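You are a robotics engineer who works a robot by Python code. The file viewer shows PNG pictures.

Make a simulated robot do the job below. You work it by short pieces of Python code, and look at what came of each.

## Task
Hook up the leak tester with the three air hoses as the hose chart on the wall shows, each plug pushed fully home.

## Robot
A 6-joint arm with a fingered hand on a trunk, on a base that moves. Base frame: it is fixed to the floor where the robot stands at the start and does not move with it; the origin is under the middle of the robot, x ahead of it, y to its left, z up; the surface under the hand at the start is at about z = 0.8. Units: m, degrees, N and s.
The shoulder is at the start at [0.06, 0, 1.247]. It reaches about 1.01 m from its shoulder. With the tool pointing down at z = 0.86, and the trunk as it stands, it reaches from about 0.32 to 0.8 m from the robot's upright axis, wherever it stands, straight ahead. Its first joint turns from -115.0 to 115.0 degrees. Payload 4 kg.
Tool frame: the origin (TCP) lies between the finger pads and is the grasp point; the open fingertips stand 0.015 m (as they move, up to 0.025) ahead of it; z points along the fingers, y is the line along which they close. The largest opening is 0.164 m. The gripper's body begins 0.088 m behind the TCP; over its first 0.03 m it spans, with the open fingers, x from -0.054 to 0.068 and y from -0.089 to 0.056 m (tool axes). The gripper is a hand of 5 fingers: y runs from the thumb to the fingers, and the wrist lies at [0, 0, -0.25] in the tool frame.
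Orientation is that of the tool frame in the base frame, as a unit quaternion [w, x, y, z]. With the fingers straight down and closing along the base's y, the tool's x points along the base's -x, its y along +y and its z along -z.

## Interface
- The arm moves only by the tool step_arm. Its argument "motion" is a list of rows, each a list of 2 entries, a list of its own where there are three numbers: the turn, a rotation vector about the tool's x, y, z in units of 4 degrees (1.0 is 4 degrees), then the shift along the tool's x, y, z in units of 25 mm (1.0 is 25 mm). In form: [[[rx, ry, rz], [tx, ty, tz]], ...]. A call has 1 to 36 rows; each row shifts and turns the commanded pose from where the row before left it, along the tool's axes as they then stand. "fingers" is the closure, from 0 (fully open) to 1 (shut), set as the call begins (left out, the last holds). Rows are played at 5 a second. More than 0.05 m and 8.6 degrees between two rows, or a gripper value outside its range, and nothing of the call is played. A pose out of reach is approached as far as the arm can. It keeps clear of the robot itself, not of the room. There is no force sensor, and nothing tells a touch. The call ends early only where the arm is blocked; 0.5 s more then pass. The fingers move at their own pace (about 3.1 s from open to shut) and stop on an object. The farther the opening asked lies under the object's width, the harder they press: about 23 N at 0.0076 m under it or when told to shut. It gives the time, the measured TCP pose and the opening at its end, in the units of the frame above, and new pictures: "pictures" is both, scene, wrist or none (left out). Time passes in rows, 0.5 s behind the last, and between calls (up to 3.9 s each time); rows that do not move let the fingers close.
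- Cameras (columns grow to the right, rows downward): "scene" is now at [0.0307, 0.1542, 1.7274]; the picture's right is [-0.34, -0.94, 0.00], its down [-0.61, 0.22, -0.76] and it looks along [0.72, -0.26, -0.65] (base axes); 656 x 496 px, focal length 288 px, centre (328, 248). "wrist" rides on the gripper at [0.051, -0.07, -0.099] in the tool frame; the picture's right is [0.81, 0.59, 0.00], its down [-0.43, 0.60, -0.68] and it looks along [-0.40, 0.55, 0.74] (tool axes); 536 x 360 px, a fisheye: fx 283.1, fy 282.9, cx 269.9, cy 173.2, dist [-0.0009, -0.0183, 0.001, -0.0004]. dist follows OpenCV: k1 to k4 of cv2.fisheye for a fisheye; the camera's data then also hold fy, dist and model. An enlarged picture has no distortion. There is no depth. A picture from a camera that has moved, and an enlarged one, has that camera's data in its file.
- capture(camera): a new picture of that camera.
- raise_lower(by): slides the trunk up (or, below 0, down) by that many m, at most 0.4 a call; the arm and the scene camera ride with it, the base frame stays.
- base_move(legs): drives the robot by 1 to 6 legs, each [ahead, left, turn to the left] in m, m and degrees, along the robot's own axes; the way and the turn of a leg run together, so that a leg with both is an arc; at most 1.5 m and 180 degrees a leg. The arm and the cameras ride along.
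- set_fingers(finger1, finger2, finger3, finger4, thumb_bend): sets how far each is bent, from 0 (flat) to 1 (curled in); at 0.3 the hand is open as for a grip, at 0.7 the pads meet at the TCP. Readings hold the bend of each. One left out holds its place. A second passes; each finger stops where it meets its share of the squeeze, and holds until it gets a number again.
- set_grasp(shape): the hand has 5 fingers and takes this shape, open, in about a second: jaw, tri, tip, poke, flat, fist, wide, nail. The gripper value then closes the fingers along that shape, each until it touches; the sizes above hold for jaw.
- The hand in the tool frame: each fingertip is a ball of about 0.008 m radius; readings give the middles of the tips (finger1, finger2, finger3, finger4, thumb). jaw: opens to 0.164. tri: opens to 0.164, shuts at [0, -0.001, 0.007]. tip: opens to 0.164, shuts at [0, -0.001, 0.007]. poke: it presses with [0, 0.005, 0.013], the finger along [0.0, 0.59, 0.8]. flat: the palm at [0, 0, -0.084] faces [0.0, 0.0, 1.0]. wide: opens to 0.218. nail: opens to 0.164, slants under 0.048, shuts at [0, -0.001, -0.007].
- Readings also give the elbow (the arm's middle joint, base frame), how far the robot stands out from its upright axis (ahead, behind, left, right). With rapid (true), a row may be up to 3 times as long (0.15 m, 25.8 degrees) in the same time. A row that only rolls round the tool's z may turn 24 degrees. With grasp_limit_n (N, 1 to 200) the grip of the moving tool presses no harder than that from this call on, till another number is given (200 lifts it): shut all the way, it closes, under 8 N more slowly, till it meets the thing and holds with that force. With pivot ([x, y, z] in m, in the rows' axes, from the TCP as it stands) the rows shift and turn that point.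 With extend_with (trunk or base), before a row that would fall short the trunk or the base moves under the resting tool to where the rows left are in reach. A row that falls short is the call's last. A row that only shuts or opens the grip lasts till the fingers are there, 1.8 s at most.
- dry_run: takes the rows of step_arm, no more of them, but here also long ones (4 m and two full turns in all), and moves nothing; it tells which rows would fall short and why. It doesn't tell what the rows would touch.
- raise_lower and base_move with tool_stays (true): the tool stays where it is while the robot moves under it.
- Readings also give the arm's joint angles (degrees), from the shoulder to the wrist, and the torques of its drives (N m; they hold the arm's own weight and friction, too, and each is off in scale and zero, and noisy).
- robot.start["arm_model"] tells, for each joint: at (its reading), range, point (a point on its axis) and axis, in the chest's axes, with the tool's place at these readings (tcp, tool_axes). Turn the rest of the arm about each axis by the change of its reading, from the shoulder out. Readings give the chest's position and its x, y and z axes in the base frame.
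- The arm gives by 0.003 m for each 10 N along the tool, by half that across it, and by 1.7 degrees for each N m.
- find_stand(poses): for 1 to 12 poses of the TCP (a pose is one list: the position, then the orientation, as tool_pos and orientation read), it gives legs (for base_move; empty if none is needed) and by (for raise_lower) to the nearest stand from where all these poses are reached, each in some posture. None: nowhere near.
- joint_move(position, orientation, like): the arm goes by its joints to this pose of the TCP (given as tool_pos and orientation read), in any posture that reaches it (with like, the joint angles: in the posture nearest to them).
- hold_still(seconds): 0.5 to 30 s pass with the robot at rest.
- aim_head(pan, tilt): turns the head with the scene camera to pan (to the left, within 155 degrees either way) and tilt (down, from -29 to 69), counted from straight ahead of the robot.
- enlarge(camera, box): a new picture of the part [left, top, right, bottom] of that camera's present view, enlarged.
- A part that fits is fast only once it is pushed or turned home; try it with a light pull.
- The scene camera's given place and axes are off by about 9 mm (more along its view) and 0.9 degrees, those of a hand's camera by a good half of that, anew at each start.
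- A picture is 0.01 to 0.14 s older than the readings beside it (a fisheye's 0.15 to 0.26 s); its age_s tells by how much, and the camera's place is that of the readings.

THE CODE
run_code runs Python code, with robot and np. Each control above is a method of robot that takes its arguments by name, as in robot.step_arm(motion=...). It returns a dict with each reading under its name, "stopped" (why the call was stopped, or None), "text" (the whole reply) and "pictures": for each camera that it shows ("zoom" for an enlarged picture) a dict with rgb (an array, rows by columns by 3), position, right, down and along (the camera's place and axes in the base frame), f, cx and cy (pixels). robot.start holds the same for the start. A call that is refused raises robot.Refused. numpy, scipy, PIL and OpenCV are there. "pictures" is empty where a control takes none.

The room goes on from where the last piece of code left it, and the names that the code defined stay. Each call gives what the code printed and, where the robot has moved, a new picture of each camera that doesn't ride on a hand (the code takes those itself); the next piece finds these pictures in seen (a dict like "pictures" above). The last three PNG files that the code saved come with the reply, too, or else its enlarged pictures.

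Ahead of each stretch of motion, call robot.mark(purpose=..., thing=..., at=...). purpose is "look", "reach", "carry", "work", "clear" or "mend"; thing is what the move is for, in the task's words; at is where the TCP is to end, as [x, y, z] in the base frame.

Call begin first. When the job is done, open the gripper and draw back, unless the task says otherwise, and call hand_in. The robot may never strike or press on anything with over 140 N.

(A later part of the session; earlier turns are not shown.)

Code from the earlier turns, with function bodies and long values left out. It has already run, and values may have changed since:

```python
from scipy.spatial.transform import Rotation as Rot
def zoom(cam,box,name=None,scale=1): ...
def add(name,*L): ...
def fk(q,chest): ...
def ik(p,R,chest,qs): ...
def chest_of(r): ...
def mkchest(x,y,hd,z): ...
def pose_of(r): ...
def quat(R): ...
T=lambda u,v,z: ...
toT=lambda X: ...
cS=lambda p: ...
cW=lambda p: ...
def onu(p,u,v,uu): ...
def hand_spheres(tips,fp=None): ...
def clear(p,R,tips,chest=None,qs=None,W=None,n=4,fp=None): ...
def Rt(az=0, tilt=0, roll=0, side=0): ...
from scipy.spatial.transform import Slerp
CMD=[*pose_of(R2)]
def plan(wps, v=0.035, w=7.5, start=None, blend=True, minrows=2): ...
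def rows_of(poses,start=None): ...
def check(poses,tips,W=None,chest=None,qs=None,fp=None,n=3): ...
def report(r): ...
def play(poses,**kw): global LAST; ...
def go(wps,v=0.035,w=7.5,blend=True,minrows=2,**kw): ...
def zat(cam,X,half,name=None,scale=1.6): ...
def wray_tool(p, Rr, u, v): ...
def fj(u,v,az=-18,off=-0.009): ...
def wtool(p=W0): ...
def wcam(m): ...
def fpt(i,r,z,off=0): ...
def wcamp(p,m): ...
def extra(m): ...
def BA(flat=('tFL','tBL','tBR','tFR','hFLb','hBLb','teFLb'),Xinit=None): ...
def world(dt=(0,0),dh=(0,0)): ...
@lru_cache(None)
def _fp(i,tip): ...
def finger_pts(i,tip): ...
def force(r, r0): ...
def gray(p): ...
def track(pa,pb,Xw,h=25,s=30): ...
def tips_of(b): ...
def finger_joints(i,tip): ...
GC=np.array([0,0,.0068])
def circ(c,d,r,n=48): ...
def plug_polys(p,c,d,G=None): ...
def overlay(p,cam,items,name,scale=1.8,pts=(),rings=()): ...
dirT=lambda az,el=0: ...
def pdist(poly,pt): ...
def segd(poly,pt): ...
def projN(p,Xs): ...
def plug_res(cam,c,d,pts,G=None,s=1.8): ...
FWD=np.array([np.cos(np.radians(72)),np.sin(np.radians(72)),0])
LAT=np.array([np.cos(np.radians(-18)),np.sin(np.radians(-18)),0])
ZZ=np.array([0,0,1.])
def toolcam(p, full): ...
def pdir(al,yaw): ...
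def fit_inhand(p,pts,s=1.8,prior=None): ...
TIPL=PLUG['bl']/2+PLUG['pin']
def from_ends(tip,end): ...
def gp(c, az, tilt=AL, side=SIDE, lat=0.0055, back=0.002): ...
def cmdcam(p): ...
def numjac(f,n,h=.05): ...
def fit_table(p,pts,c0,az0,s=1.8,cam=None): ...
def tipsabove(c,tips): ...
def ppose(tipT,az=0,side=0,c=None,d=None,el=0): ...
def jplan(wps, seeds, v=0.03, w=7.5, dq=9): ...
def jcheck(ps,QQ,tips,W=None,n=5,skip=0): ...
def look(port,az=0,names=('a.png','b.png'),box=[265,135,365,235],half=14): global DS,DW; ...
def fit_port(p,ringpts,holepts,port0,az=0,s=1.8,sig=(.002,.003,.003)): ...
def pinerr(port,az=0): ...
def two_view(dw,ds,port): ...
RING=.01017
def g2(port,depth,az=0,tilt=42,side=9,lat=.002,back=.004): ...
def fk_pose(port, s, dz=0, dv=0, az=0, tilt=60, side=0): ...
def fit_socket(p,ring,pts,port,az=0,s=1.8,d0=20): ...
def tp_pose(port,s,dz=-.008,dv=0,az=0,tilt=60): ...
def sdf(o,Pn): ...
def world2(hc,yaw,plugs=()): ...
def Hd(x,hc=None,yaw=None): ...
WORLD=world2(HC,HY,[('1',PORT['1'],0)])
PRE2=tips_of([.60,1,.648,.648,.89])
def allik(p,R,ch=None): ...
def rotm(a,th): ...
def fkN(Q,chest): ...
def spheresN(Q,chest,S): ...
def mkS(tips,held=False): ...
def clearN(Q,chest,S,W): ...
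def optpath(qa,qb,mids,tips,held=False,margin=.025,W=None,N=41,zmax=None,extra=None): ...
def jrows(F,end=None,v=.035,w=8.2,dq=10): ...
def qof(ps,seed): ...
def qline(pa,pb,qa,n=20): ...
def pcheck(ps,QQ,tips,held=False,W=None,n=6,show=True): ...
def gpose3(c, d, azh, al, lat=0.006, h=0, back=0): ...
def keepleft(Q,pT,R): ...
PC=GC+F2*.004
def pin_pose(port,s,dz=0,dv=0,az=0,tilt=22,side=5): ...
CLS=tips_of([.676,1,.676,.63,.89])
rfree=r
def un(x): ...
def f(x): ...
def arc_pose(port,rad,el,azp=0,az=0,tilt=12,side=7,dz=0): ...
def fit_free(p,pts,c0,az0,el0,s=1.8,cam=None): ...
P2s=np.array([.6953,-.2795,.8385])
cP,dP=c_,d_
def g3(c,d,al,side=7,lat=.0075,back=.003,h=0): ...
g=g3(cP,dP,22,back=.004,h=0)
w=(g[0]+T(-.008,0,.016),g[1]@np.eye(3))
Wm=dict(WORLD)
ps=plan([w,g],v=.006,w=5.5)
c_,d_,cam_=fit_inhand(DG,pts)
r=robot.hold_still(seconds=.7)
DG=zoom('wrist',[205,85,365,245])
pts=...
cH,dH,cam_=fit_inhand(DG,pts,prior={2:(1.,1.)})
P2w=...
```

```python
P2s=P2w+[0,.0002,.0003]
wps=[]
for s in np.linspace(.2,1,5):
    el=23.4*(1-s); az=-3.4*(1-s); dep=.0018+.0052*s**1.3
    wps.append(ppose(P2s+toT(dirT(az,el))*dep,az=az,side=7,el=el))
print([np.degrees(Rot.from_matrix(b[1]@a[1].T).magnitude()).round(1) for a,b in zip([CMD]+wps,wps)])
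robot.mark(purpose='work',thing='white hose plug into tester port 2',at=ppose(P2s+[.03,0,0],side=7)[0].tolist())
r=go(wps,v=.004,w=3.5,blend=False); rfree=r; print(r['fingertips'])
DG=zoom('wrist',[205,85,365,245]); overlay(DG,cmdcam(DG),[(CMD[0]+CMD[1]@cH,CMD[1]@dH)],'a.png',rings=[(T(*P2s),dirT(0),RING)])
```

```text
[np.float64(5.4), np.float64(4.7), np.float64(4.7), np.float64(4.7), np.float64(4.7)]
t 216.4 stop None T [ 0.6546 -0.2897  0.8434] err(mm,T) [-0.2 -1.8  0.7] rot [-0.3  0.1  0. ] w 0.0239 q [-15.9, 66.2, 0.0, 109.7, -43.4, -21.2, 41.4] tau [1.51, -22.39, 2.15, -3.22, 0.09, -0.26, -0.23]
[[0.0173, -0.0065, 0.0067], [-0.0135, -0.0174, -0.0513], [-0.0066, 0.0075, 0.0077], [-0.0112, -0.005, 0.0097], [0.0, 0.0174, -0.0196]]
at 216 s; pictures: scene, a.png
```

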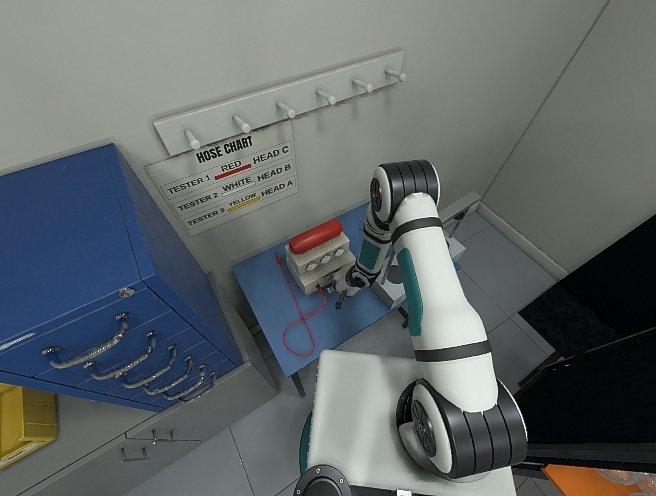

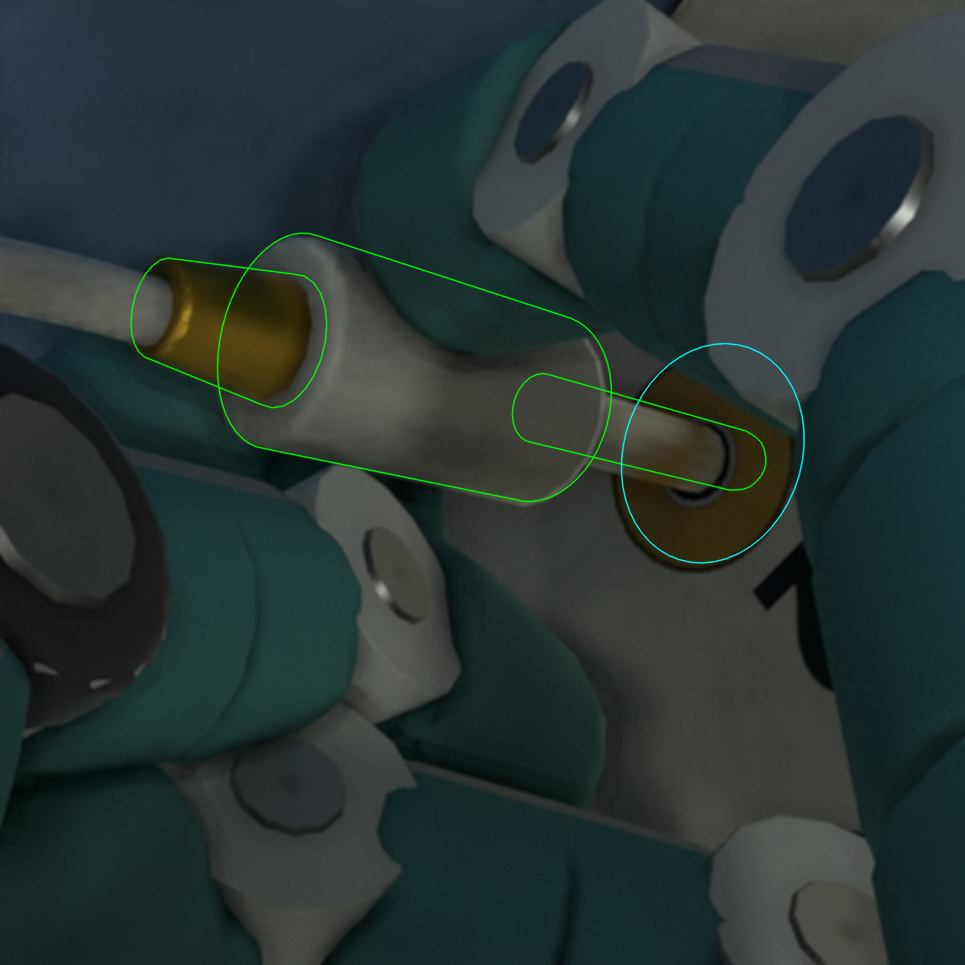

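```python
P2s=P2s+[0,-.0006,0]
r=go([ppose(P2s+[.024,0,0],side=7)],v=.003); print(force(r,rfree),r['fingertips'])
DG=zoom('wrist',[205,85,365,245]); overlay(DG,cmdcam(DG),[(CMD[0]+CMD[1]@cH,CMD[1]@dH)],'a.png',rings=[(T(*P2s),dirT(0),RING)])
```

```text
t 218.5 stop None T [ 0.669  -0.2889  0.8437] err(mm,T) [-2.8 -0.5  1. ] rot [-0.2  0.2  0.1] w 0.0257 q [-16.6, 66.6, 0.0, 107.3, -46.6, -19.7, 45.6] tau [0.22, -23.52, 2.08, -4.9, 0.28, -0.99, -0.23]
[ 3.8  1.1 -1.4] [[0.0186, -0.0075, 0.0063], [-0.0135, -0.0174, -0.0513], [-0.0067, 0.0073, 0.0071], [-0.0108, -0.006, 0.0076], [0.0, 0.0188, -0.0195]]
at 219 s; pictures: scene, a.png
```

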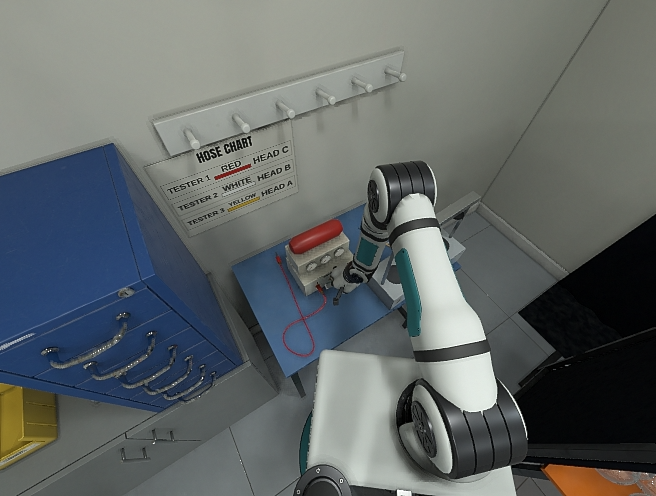

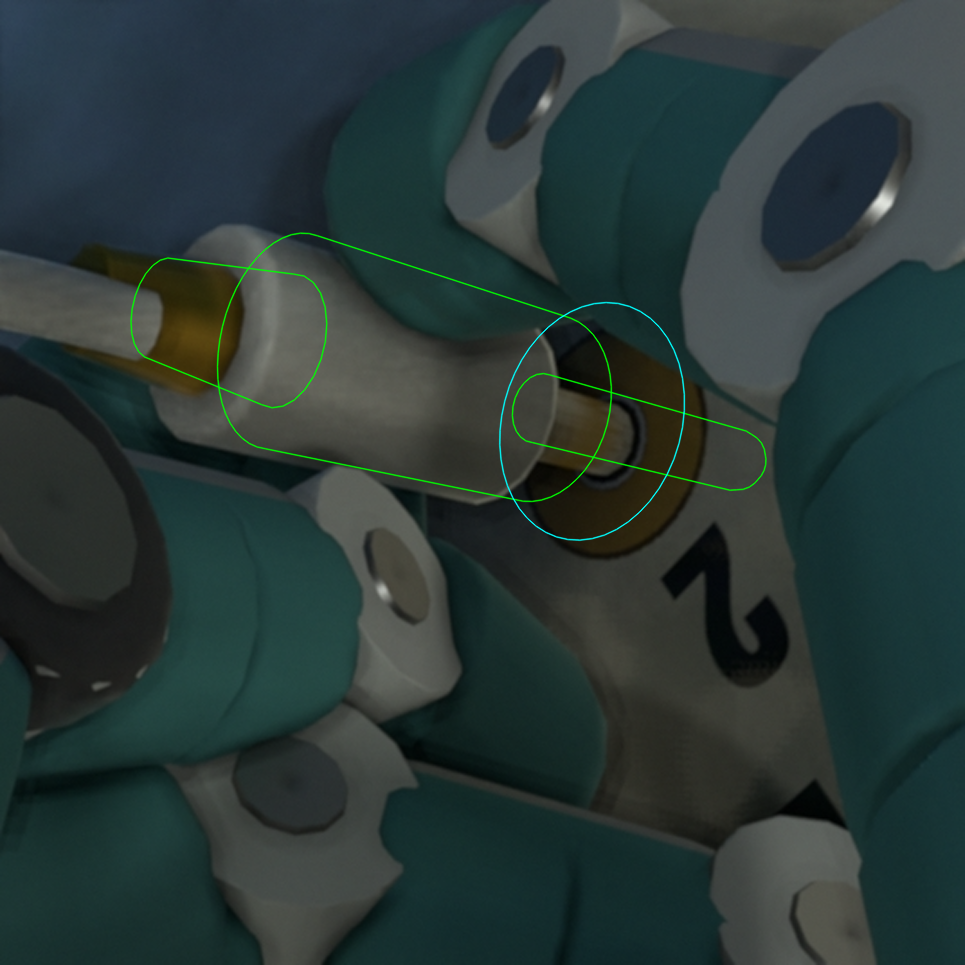

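```python
ring=[(560,352),(590,330),(700,385),(705,430),(690,490),(655,538),(605,558),(565,547),(530,510)]
pts=dict(bar=[(235,224),(200,238),(280,235),(335,253),(540,332),(557,380),(548,440),(515,487),(478,503),(400,488),(290,463),(180,438),(157,410)],fer=[(95,245),(140,252),(190,260),(80,355),(130,376),(180,393)],pin=[(562,384),(610,398),(545,461),(590,473)])
(Xp,c_,d_),x=fit_socket(DG,ring,pts,P2s,d0=15); print(toT(Xp))
overlay(DG,cmdcam(DG),[(c_,d_)],'a.png',rings=[(Xp,dirT(0),RING)])
print(CMD[1].T@(c_-CMD[0]-CMD[1]@GC)@np.c_[FWD,LAT,ZZ]*1000)
```

```text
port offset [ 2.8 -0.7  0.9] depth 15.8 yaw 0.6 pitch 1.9 sd [0.5 0.2 0.3 0.7 0.9 1.4] maxres 3.9
[ 0.6986 -0.281   0.8395]
[-2.8622  6.5837 -2.565 ]
at 219 s; pictures: a.png
```

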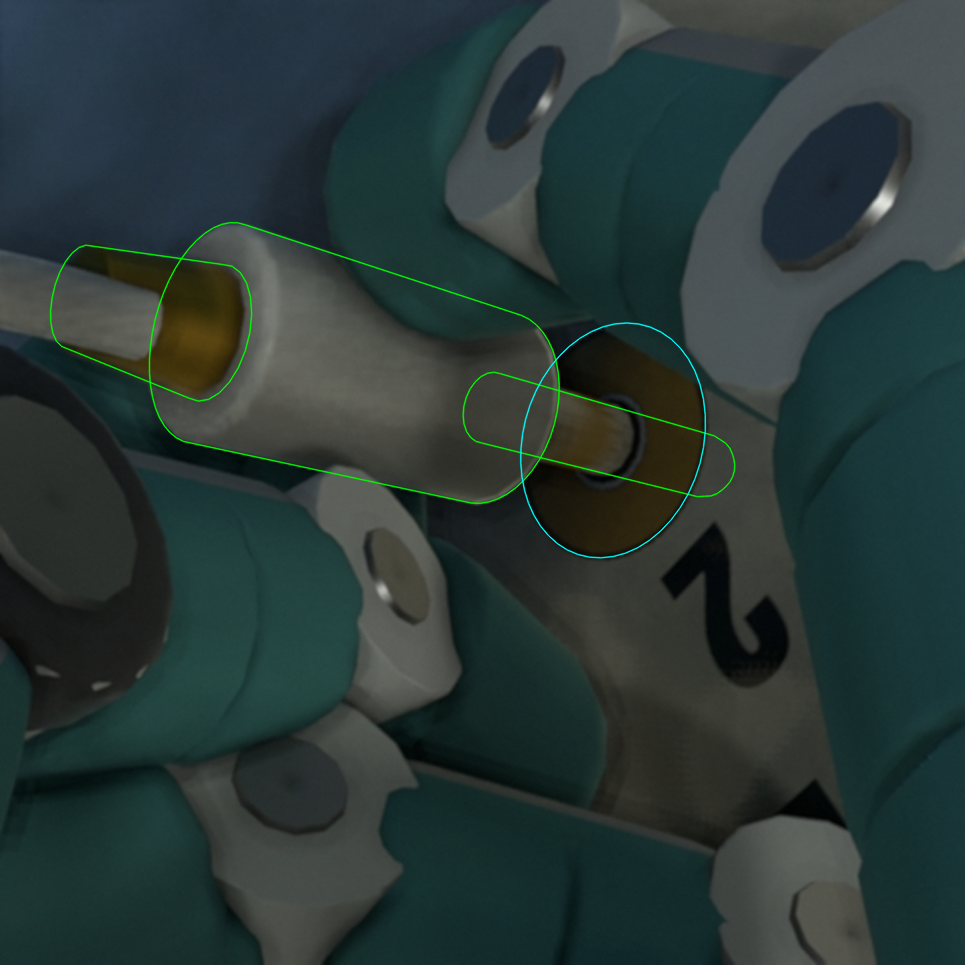

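```python
r=robot.set_fingers(finger1=.61,finger3=.655,finger4=.64); LAST=r; print(force(r,rfree),r['fingertips'])
DG=zoom('wrist',[205,85,365,245]); overlay(DG,cmdcam(DG),[(T(*P2s)+dirT(0)*(.0158-TIPL),dirT(0))],'a.png',rings=[(T(*P2s),dirT(0),RING)])
```

```text
[-0.1  0.3  1.1] [[0.0247, -0.0052, 0.0073], [-0.0138, -0.0173, -0.0511], [-0.0103, 0.0126, 0.0087], [-0.0167, -0.0062, 0.0074], [0.0004, 0.0176, -0.0178]]
at 220 s; pictures: scene, a.png
```

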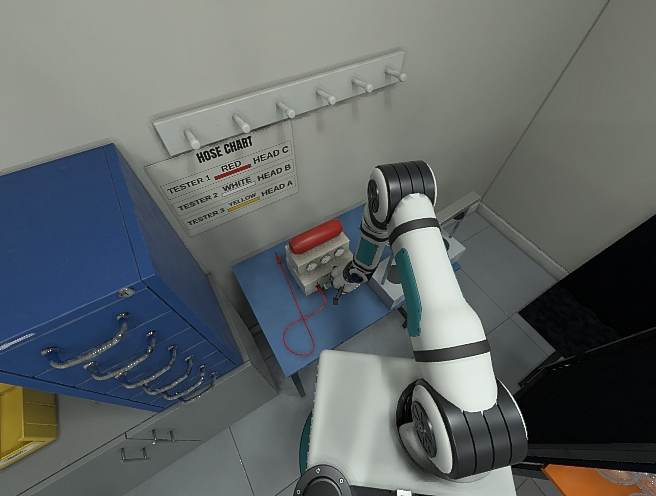

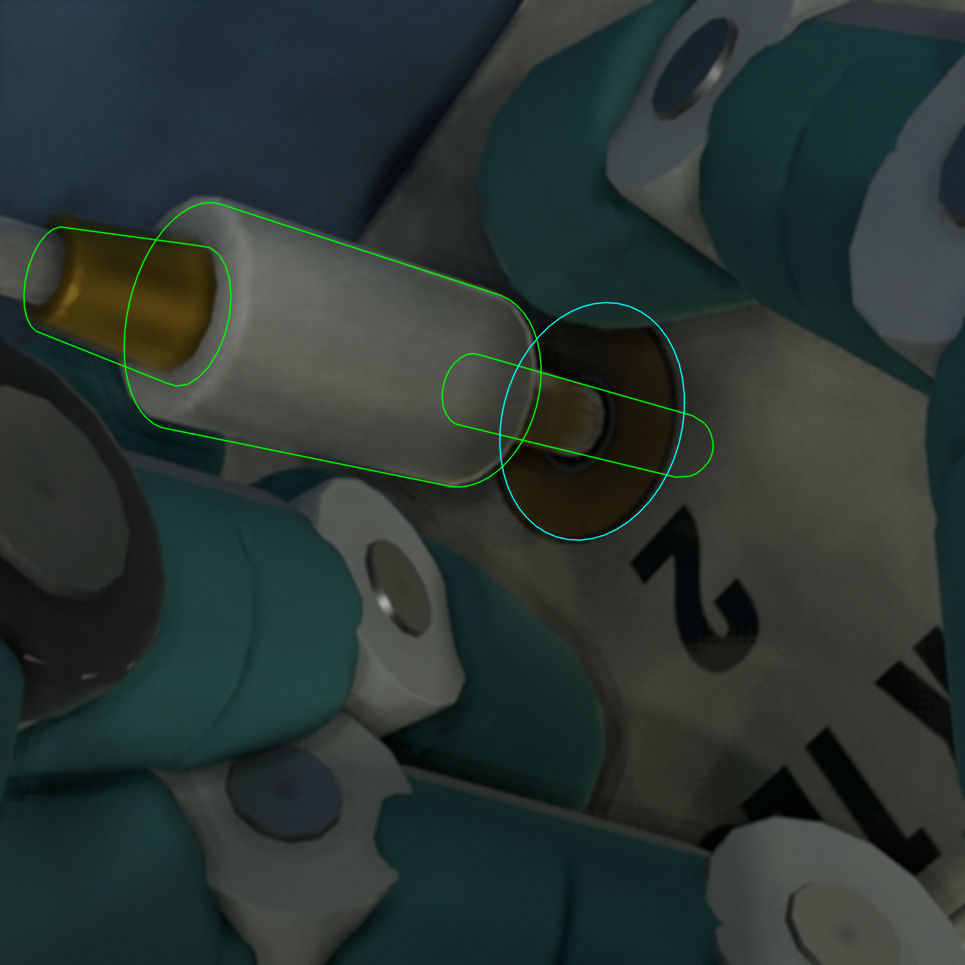

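```python
P2s=np.array([.6955,-.2803,.8385])
g=pin_pose(P2s,.0515,dz=.0003,tilt=22,side=7)
mid=((CMD[0]+g[0])/2+[0,0,.004],Slerp([0,1],Rot.from_matrix([CMD[1],g[1]]))(.5).as_matrix())
r=go([mid,g],v=.008,w=5); rfree=r; print(r['fingertips'])
DI=zoom('wrist',[205,65,385,245]); overlay(DI,cmdcam(DI),[(T(*P2s)+dirT(0)*(.0158-TIPL),dirT(0))],'a.png',rings=[(T(*P2s),dirT(0),RING)],pts=[CMD[0]+CMD[1]@PC])
```

```text
t 221.9 stop None T [ 0.6395 -0.2825  0.845 ] err(mm,T) [ 1.7 -1.6  1.4] rot [-0.4 -0.2  0.4] w 0.0289 q [-16.1, 65.3, 0.0, 112.2, -41.6, -21.3, 57.2] tau [1.48, -20.62, 2.02, -0.86, 0.07, 0.21, -0.24]
[[0.0244, -0.007, 0.0074], [-0.0138, -0.0173, -0.0511], [-0.0096, 0.015, 0.007], [-0.0167, -0.0039, 0.0059], [0.0004, 0.0176, -0.0178]]
at 222 s; pictures: scene, a.png
```

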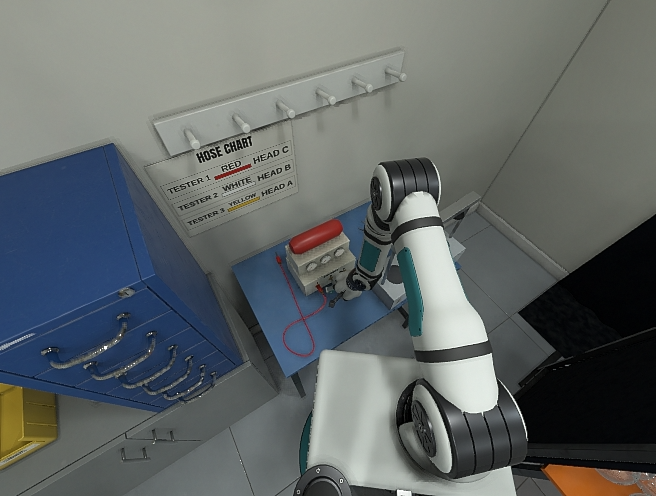

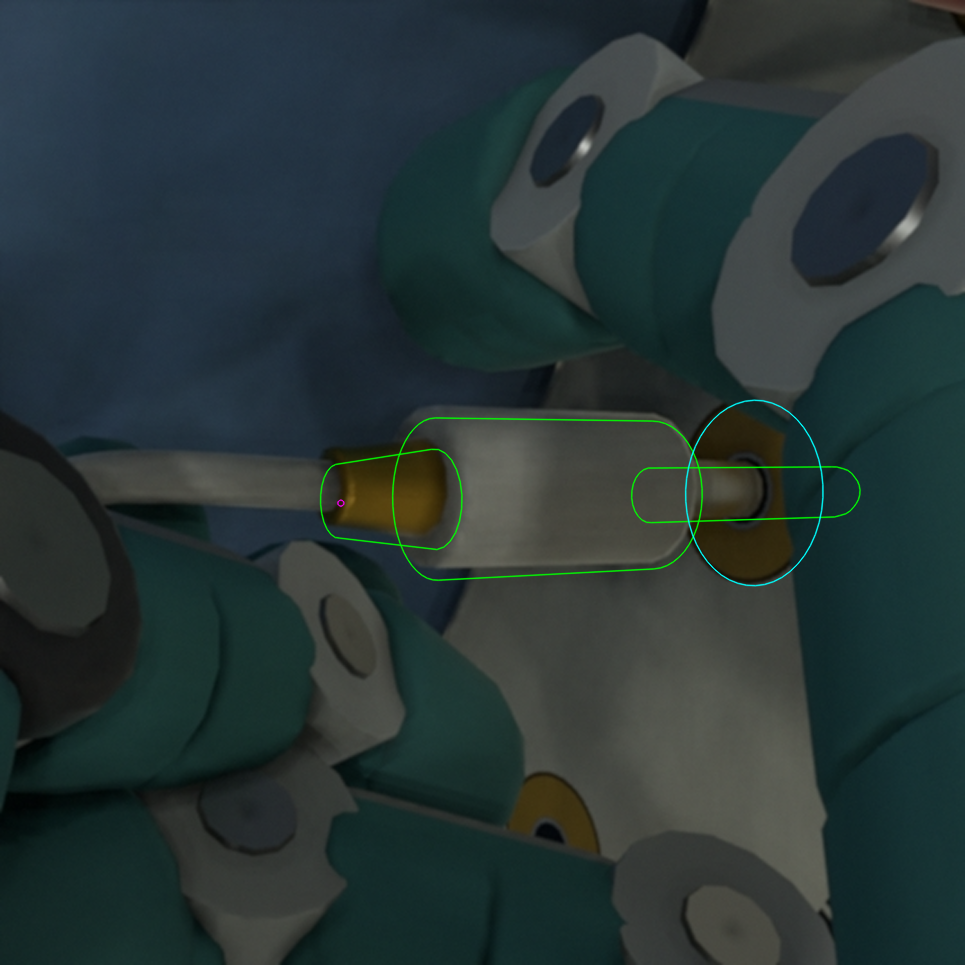

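```python
r=robot.set_fingers(finger1=.70,finger3=.70); LAST=r; print(force(r,rfree),r['fingertips'])
r=go([pin_pose(P2s,.038,dz=0,dv=.0003,tilt=22,side=7)],v=.003); print(force(r,rfree),r['fingertips'])
DI=zoom('wrist',[205,65,385,245]); overlay(DI,cmdcam(DI),[],'a.png',rings=[(T(*P2s),dirT(0),RING)],pts=[CMD[0]+CMD[1]@PC])
DS=zat('scene',T(*P2s)-dirT(0)*.03,16,'b.png')
```

```text
[ 1.   1.9 -2. ] [[0.0114, -0.0042, 0.008], [-0.0138, -0.0173, -0.0511], [-0.0049, 0.0073, 0.0079], [-0.0168, -0.0045, 0.0063], [-0.0009, 0.0173, -0.0192]]
t 229.3 stop None T [ 0.6476 -0.2829  0.8429] err(mm,T) [-3.6 -2.4 -0.4] rot [-0.4  0.6 -0.1] w 0.0216 q [-16.9, 65.6, 0.0, 110.5, -43.5, -19.5, 60.6] tau [-0.62, -25.6, 2.05, -6.39, 0.24, -2.22, -0.27]
[9.9 2.1 1.2] [[0.0104, -0.0057, 0.0082], [-0.0138, -0.0173, -0.0511], [-0.007, 0.0067, 0.0078], [-0.0194, -0.0062, 0.0063], [0.0005, 0.0183, -0.0196]]
at 229 s; pictures: scene, a.png, b.png
```

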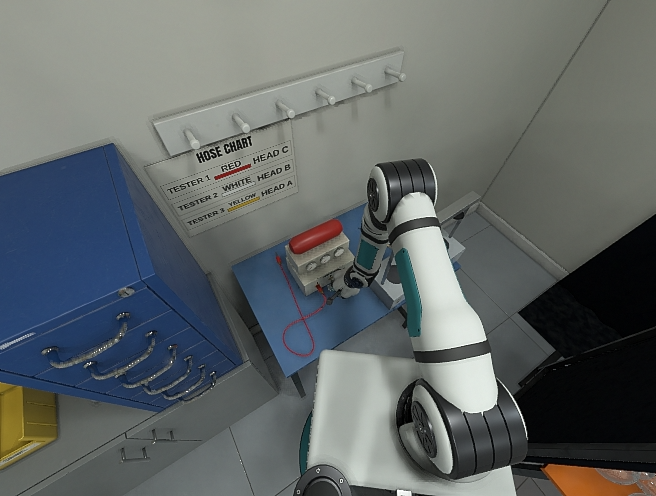

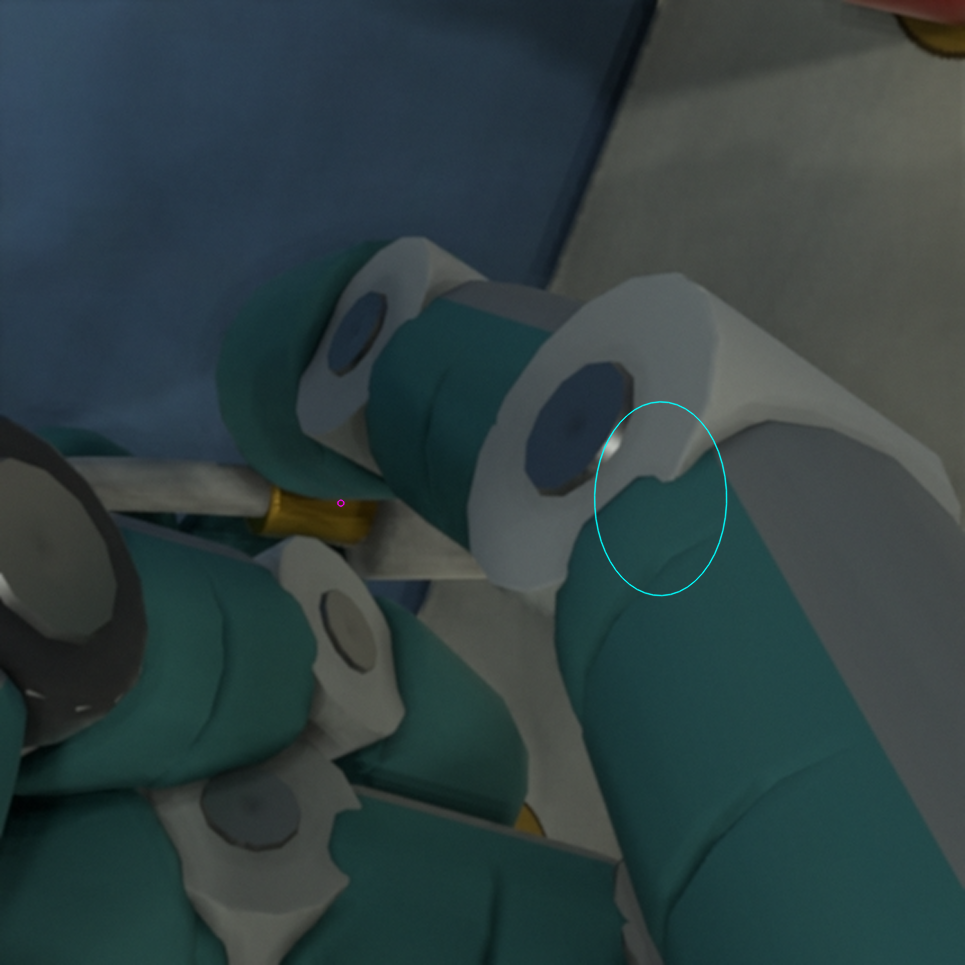

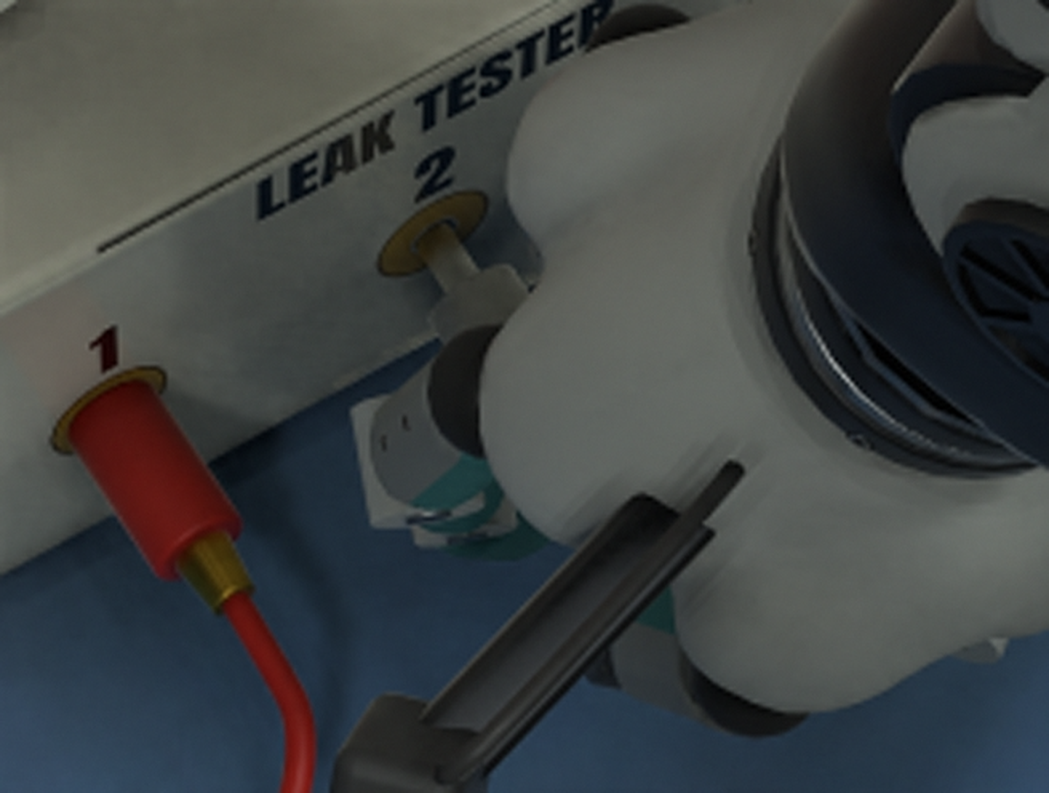

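```python
g=pin_pose(P2s,.025,dz=-.0003,dv=-.0006,tilt=22,side=7); print(clear(*g,CLS,chest_of(LAST),LAST['joint angles'])[2])
r=go([g],v=.003); print(force(r,rfree),r['fingertips'])
DI=zoom('wrist',[205,65,385,245]); overlay(DI,cmdcam(DI),[],'a.png',rings=[(T(*P2s),dirT(0),RING)],pts=[CMD[0]+CMD[1]@PC])
DS=zat('scene',T(*P2s)-dirT(0)*.03,16,'b.png')
```

```text
[('f2/tlow', 15), ('f3/tlow', 20), ('f1/tlow', 20), ('f4/table', 21)]
t 231.1 stop None T [ 0.656  -0.2817  0.8431] err(mm,T) [-8.3 -0.2  0.1] rot [-0.2  0.6  0. ] w 0.0203 q [-17.4, 66.0, 0.0, 108.7, -46.7, -18.4, 64.3] tau [0.79, -28.15, 2.14, -11.67, 0.7, -2.57, -0.21]
[17.5 -3.2 -3.8] [[0.0051, -0.0057, 0.0051], [-0.0139, -0.0168, -0.0515], [-0.0089, 0.0044, 0.0072], [-0.0197, -0.0069, 0.0075], [0.0002, 0.0178, -0.02]]
at 231 s; pictures: scene, a.png, b.png
```

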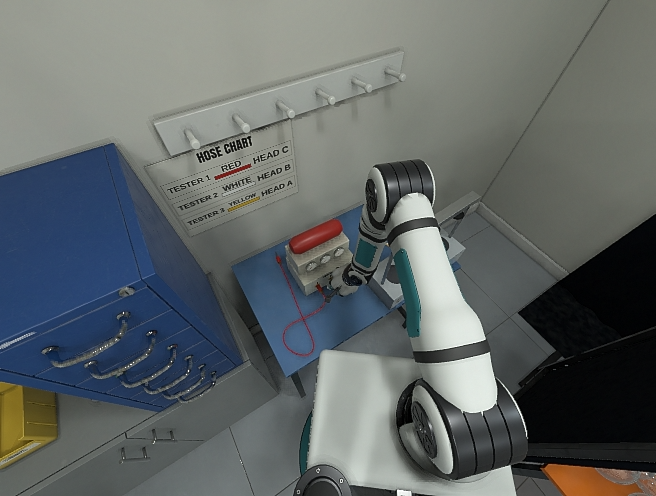

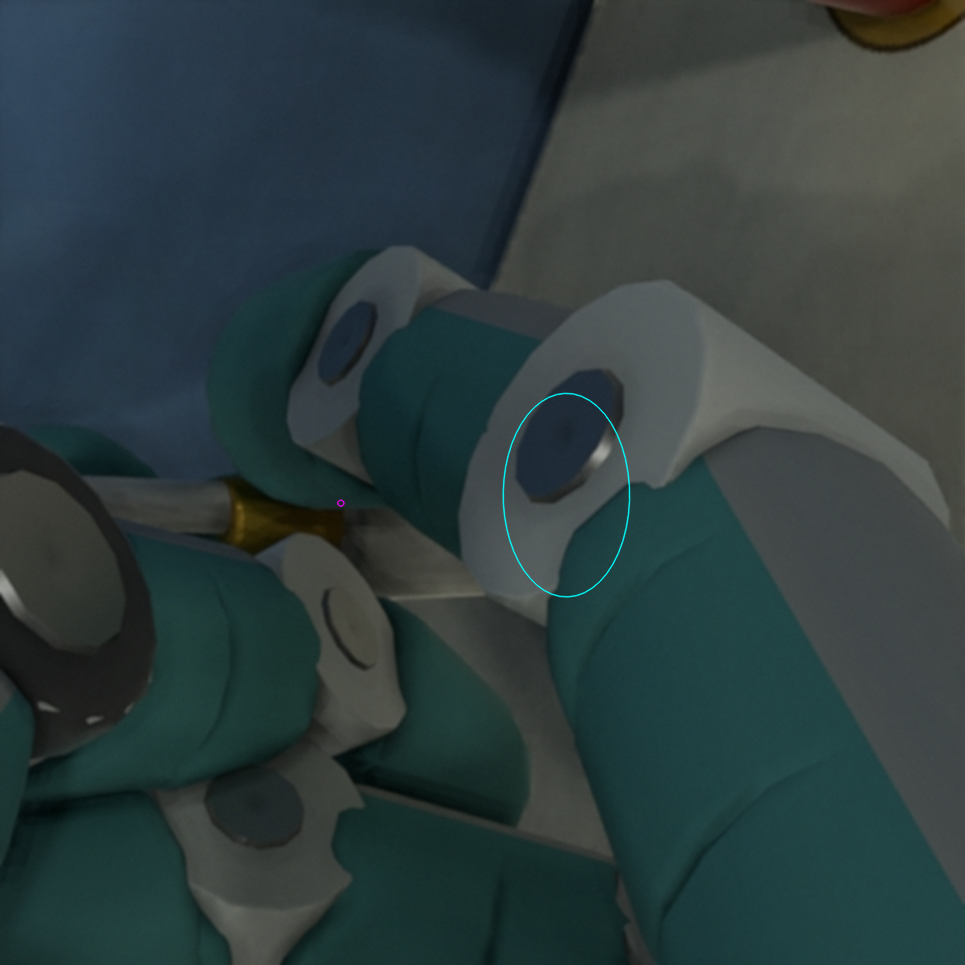

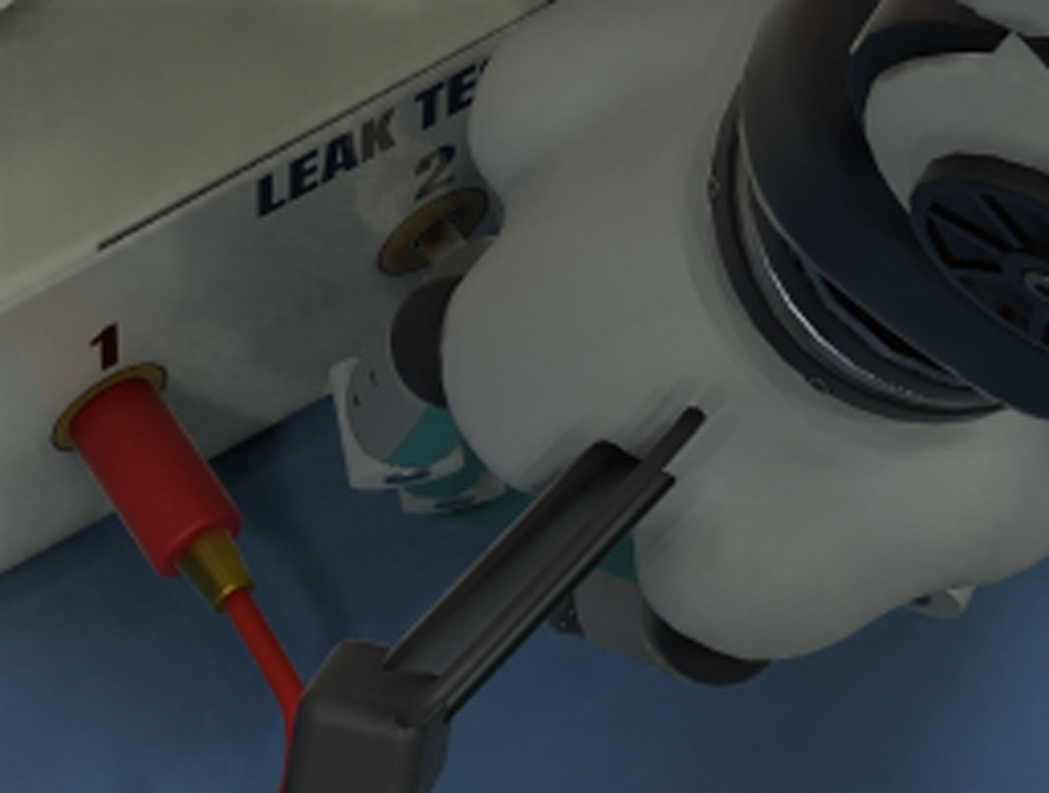

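```python
g=pin_pose(P2s,.0235,dz=.0012,dv=.0006,tilt=22,side=7)
r=go([g],v=.001,minrows=3); print(force(r,rfree),r['fingertips'])
DI=zoom('wrist',[205,65,385,245]); overlay(DI,cmdcam(DI),[],'a.png',rings=[(T(*P2s),dirT(0),RING)],pts=[CMD[0]+CMD[1]@PC])
DS=zat('scene',T(*P2s)-dirT(0)*.01,12,'b.png')
```

```text
t 232.3 stop None T [ 0.6605 -0.2811  0.8429] err(mm,T) [-5.3 -0.8 -1.6] rot [-0.3  0.6 -0. ] w 0.0197 q [-17.6, 66.0, 0.0, 108.4, -47.0, -18.3, 65.0] tau [0.4, -27.58, 1.94, -10.12, 0.56, -2.2, -0.2]
[14.8 -2.1 -2.1] [[0.006, -0.0049, 0.0063], [-0.0139, -0.0168, -0.0515], [-0.0092, 0.005, 0.0067], [-0.0187, -0.0055, 0.0075], [0.0002, 0.0178, -0.02]]
at 232 s; pictures: scene, a.png, b.png
```

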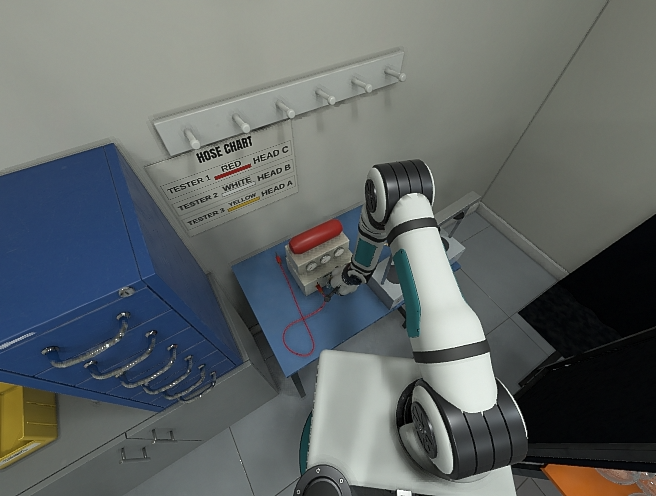

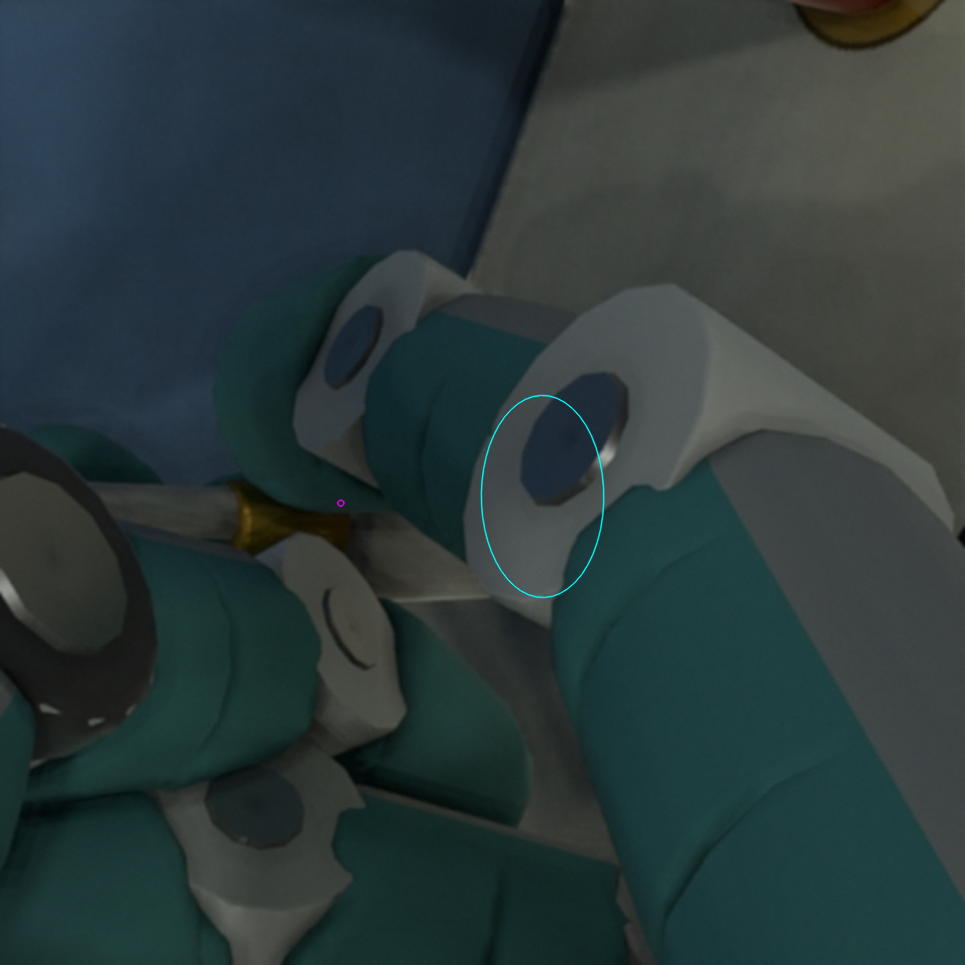

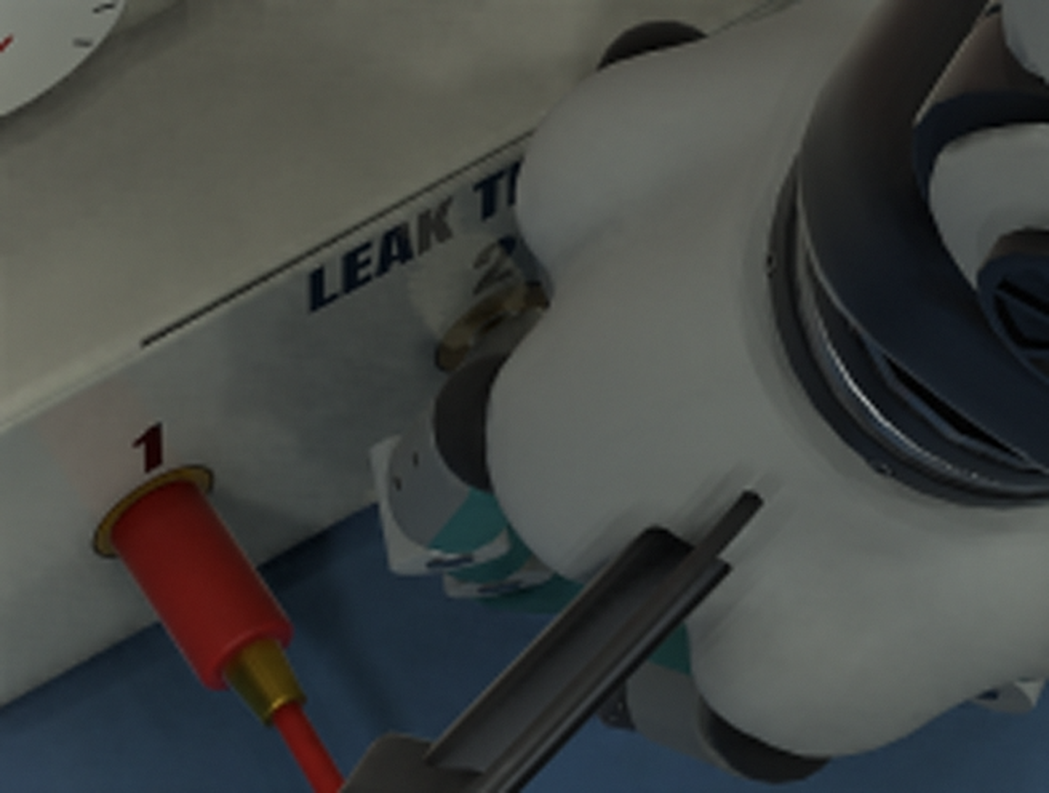

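```python
g=pin_pose(P2s,.0165,dz=.0022,dv=.0013,tilt=22,side=7)
r=go([g],v=.002,minrows=3); print(force(r,rfree),r['fingertips'])
DI=zoom('wrist',[205,65,385,245],'a.png',1.8)
DS=zat('scene',T(*P2s)-dirT(0)*.01,12,'b.png')
```

```text
t 233.5 stop None T [ 0.6641 -0.2801  0.8455] err(mm,T) [-8.7 -0.5  0. ] rot [-0.1  0.7 -0. ] w 0.0197 q [-17.9, 66.0, 0.0, 107.7, -48.6, -17.5, 67.0] tau [0.34, -30.76, 2.09, -12.84, 0.69, -3.0, -0.24]
[18.3 -2.8  0.6] [[0.0048, -0.0052, 0.0058], [-0.0139, -0.0168, -0.0515], [-0.01, 0.0044, 0.0068], [-0.0187, -0.0055, 0.0075], [0.0002, 0.0178, -0.02]]
at 234 s; pictures: scene, a.png, b.png
```

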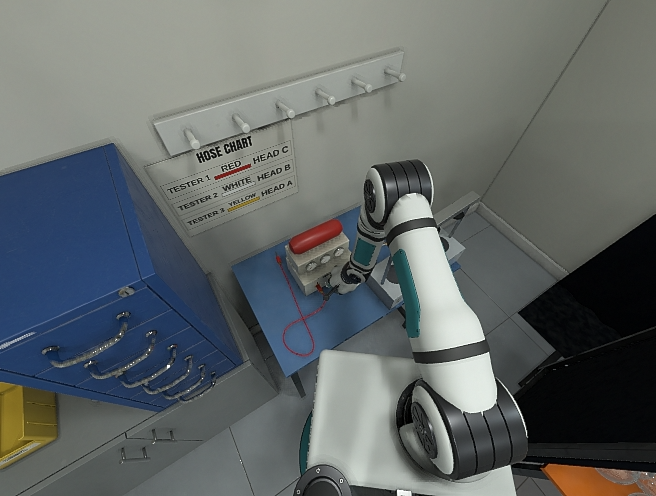

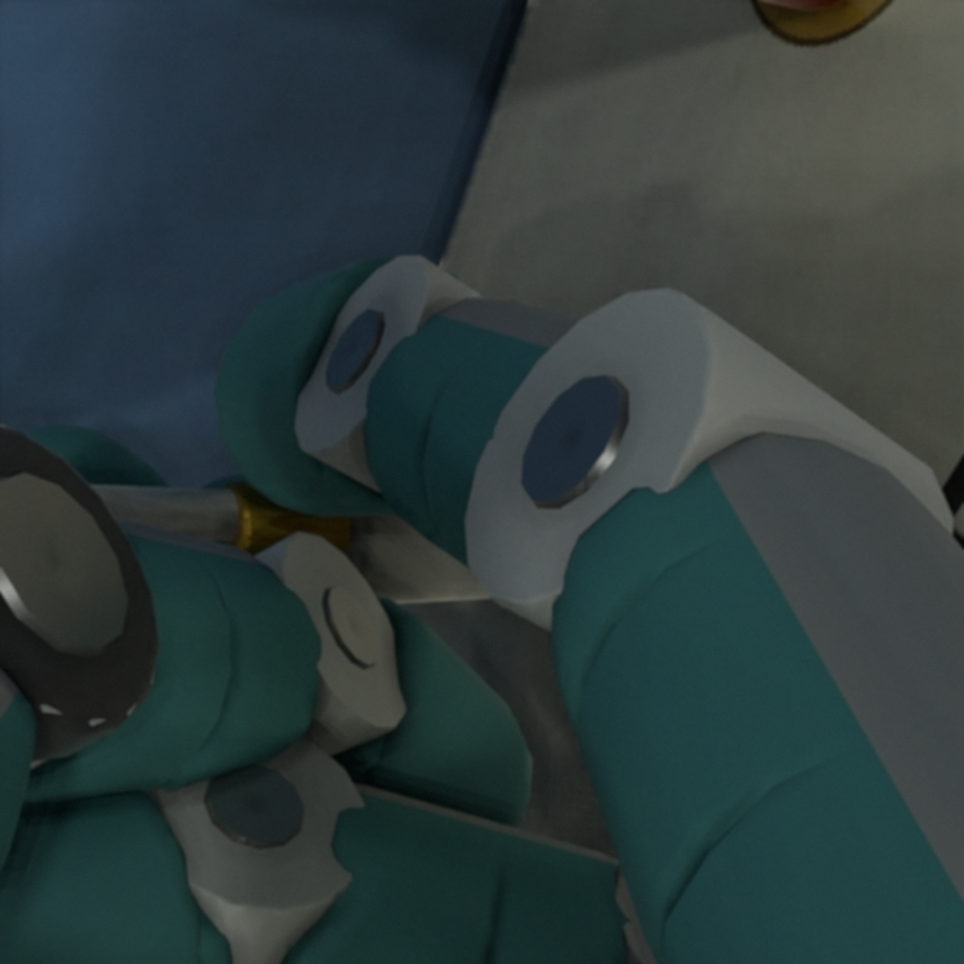

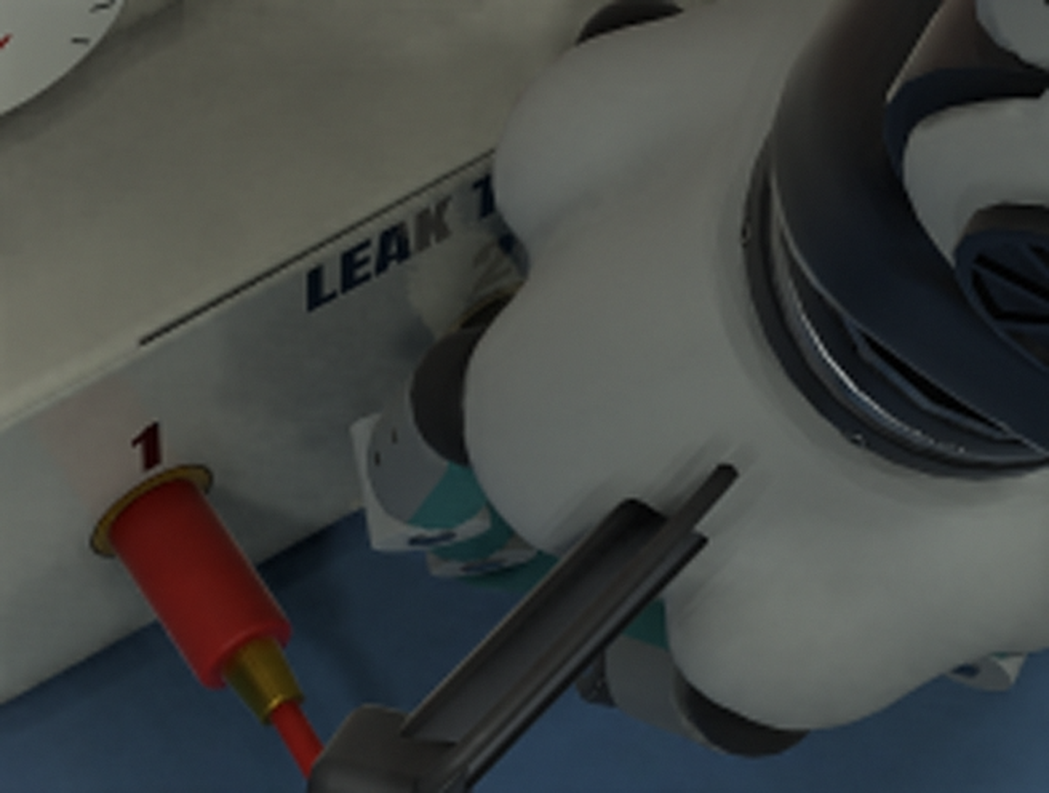

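```python
Da=DI
r=go([pin_pose(P2s,.0135,dz=.0022,dv=.002,tilt=22,side=7)],v=.0015,minrows=3); print(force(r,rfree),r['fingertips'])
Db=zoom('wrist',[205,65,385,245],'a.png',1.8)
r=go([pin_pose(P2s,.043,dz=.0005,dv=.0003,tilt=22,side=7)],v=.006); print(force(r,rfree),r['fingertips'])
DI=zoom('wrist',[205,65,385,245]); overlay(DI,cmdcam(DI),[(T(*P2s)+dirT(0)*(.0302-TIPL),dirT(0))],'b.png',rings=[(T(*P2s),dirT(0),RING)])
DS=zat('scene',T(*P2s)-dirT(0)*.01,12,'c.png')
```

```text
t 234.8 stop None T [ 0.6684 -0.282   0.845 ] err(mm,T) [-7.3 -3.1 -0.5] rot [-0.2  0.7 -0.1] w 0.024 q [-18.1, 66.1, 0.0, 107.1, -49.0, -17.2, 67.6] tau [-2.02, -28.05, 2.1, -10.1, 0.16, -3.19, -0.23]
[16.   3.  -0.3] [[0.015, -0.0014, 0.009], [-0.0139, -0.0168, -0.0515], [-0.0109, 0.0006, 0.0062], [-0.0208, -0.0077, 0.0083], [0.0, 0.0172, -0.0211]]
t 236.5 stop None T [ 0.6515 -0.2808  0.8451] err(mm,T) [ 5.3 -0.2  1.3] rot [-0.3 -0.4 -0. ] w 0.0193 q [-16.7, 65.5, 0.0, 110.8, -42.9, -20.6, 59.6] tau [2.49, -18.04, 2.05, 3.05, -0.02, 1.7, -0.23]
[-7.2 -0.8  1.4] [[0.0135, 0.0031, 0.0093], [-0.0139, -0.0168, -0.0515], [-0.0034, 0.0126, 0.0079], [-0.0175, -0.0035, 0.006], [-0.0001, 0.018, -0.0189]]
at 237 s; pictures: scene, a.png, b.png, c.png
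```

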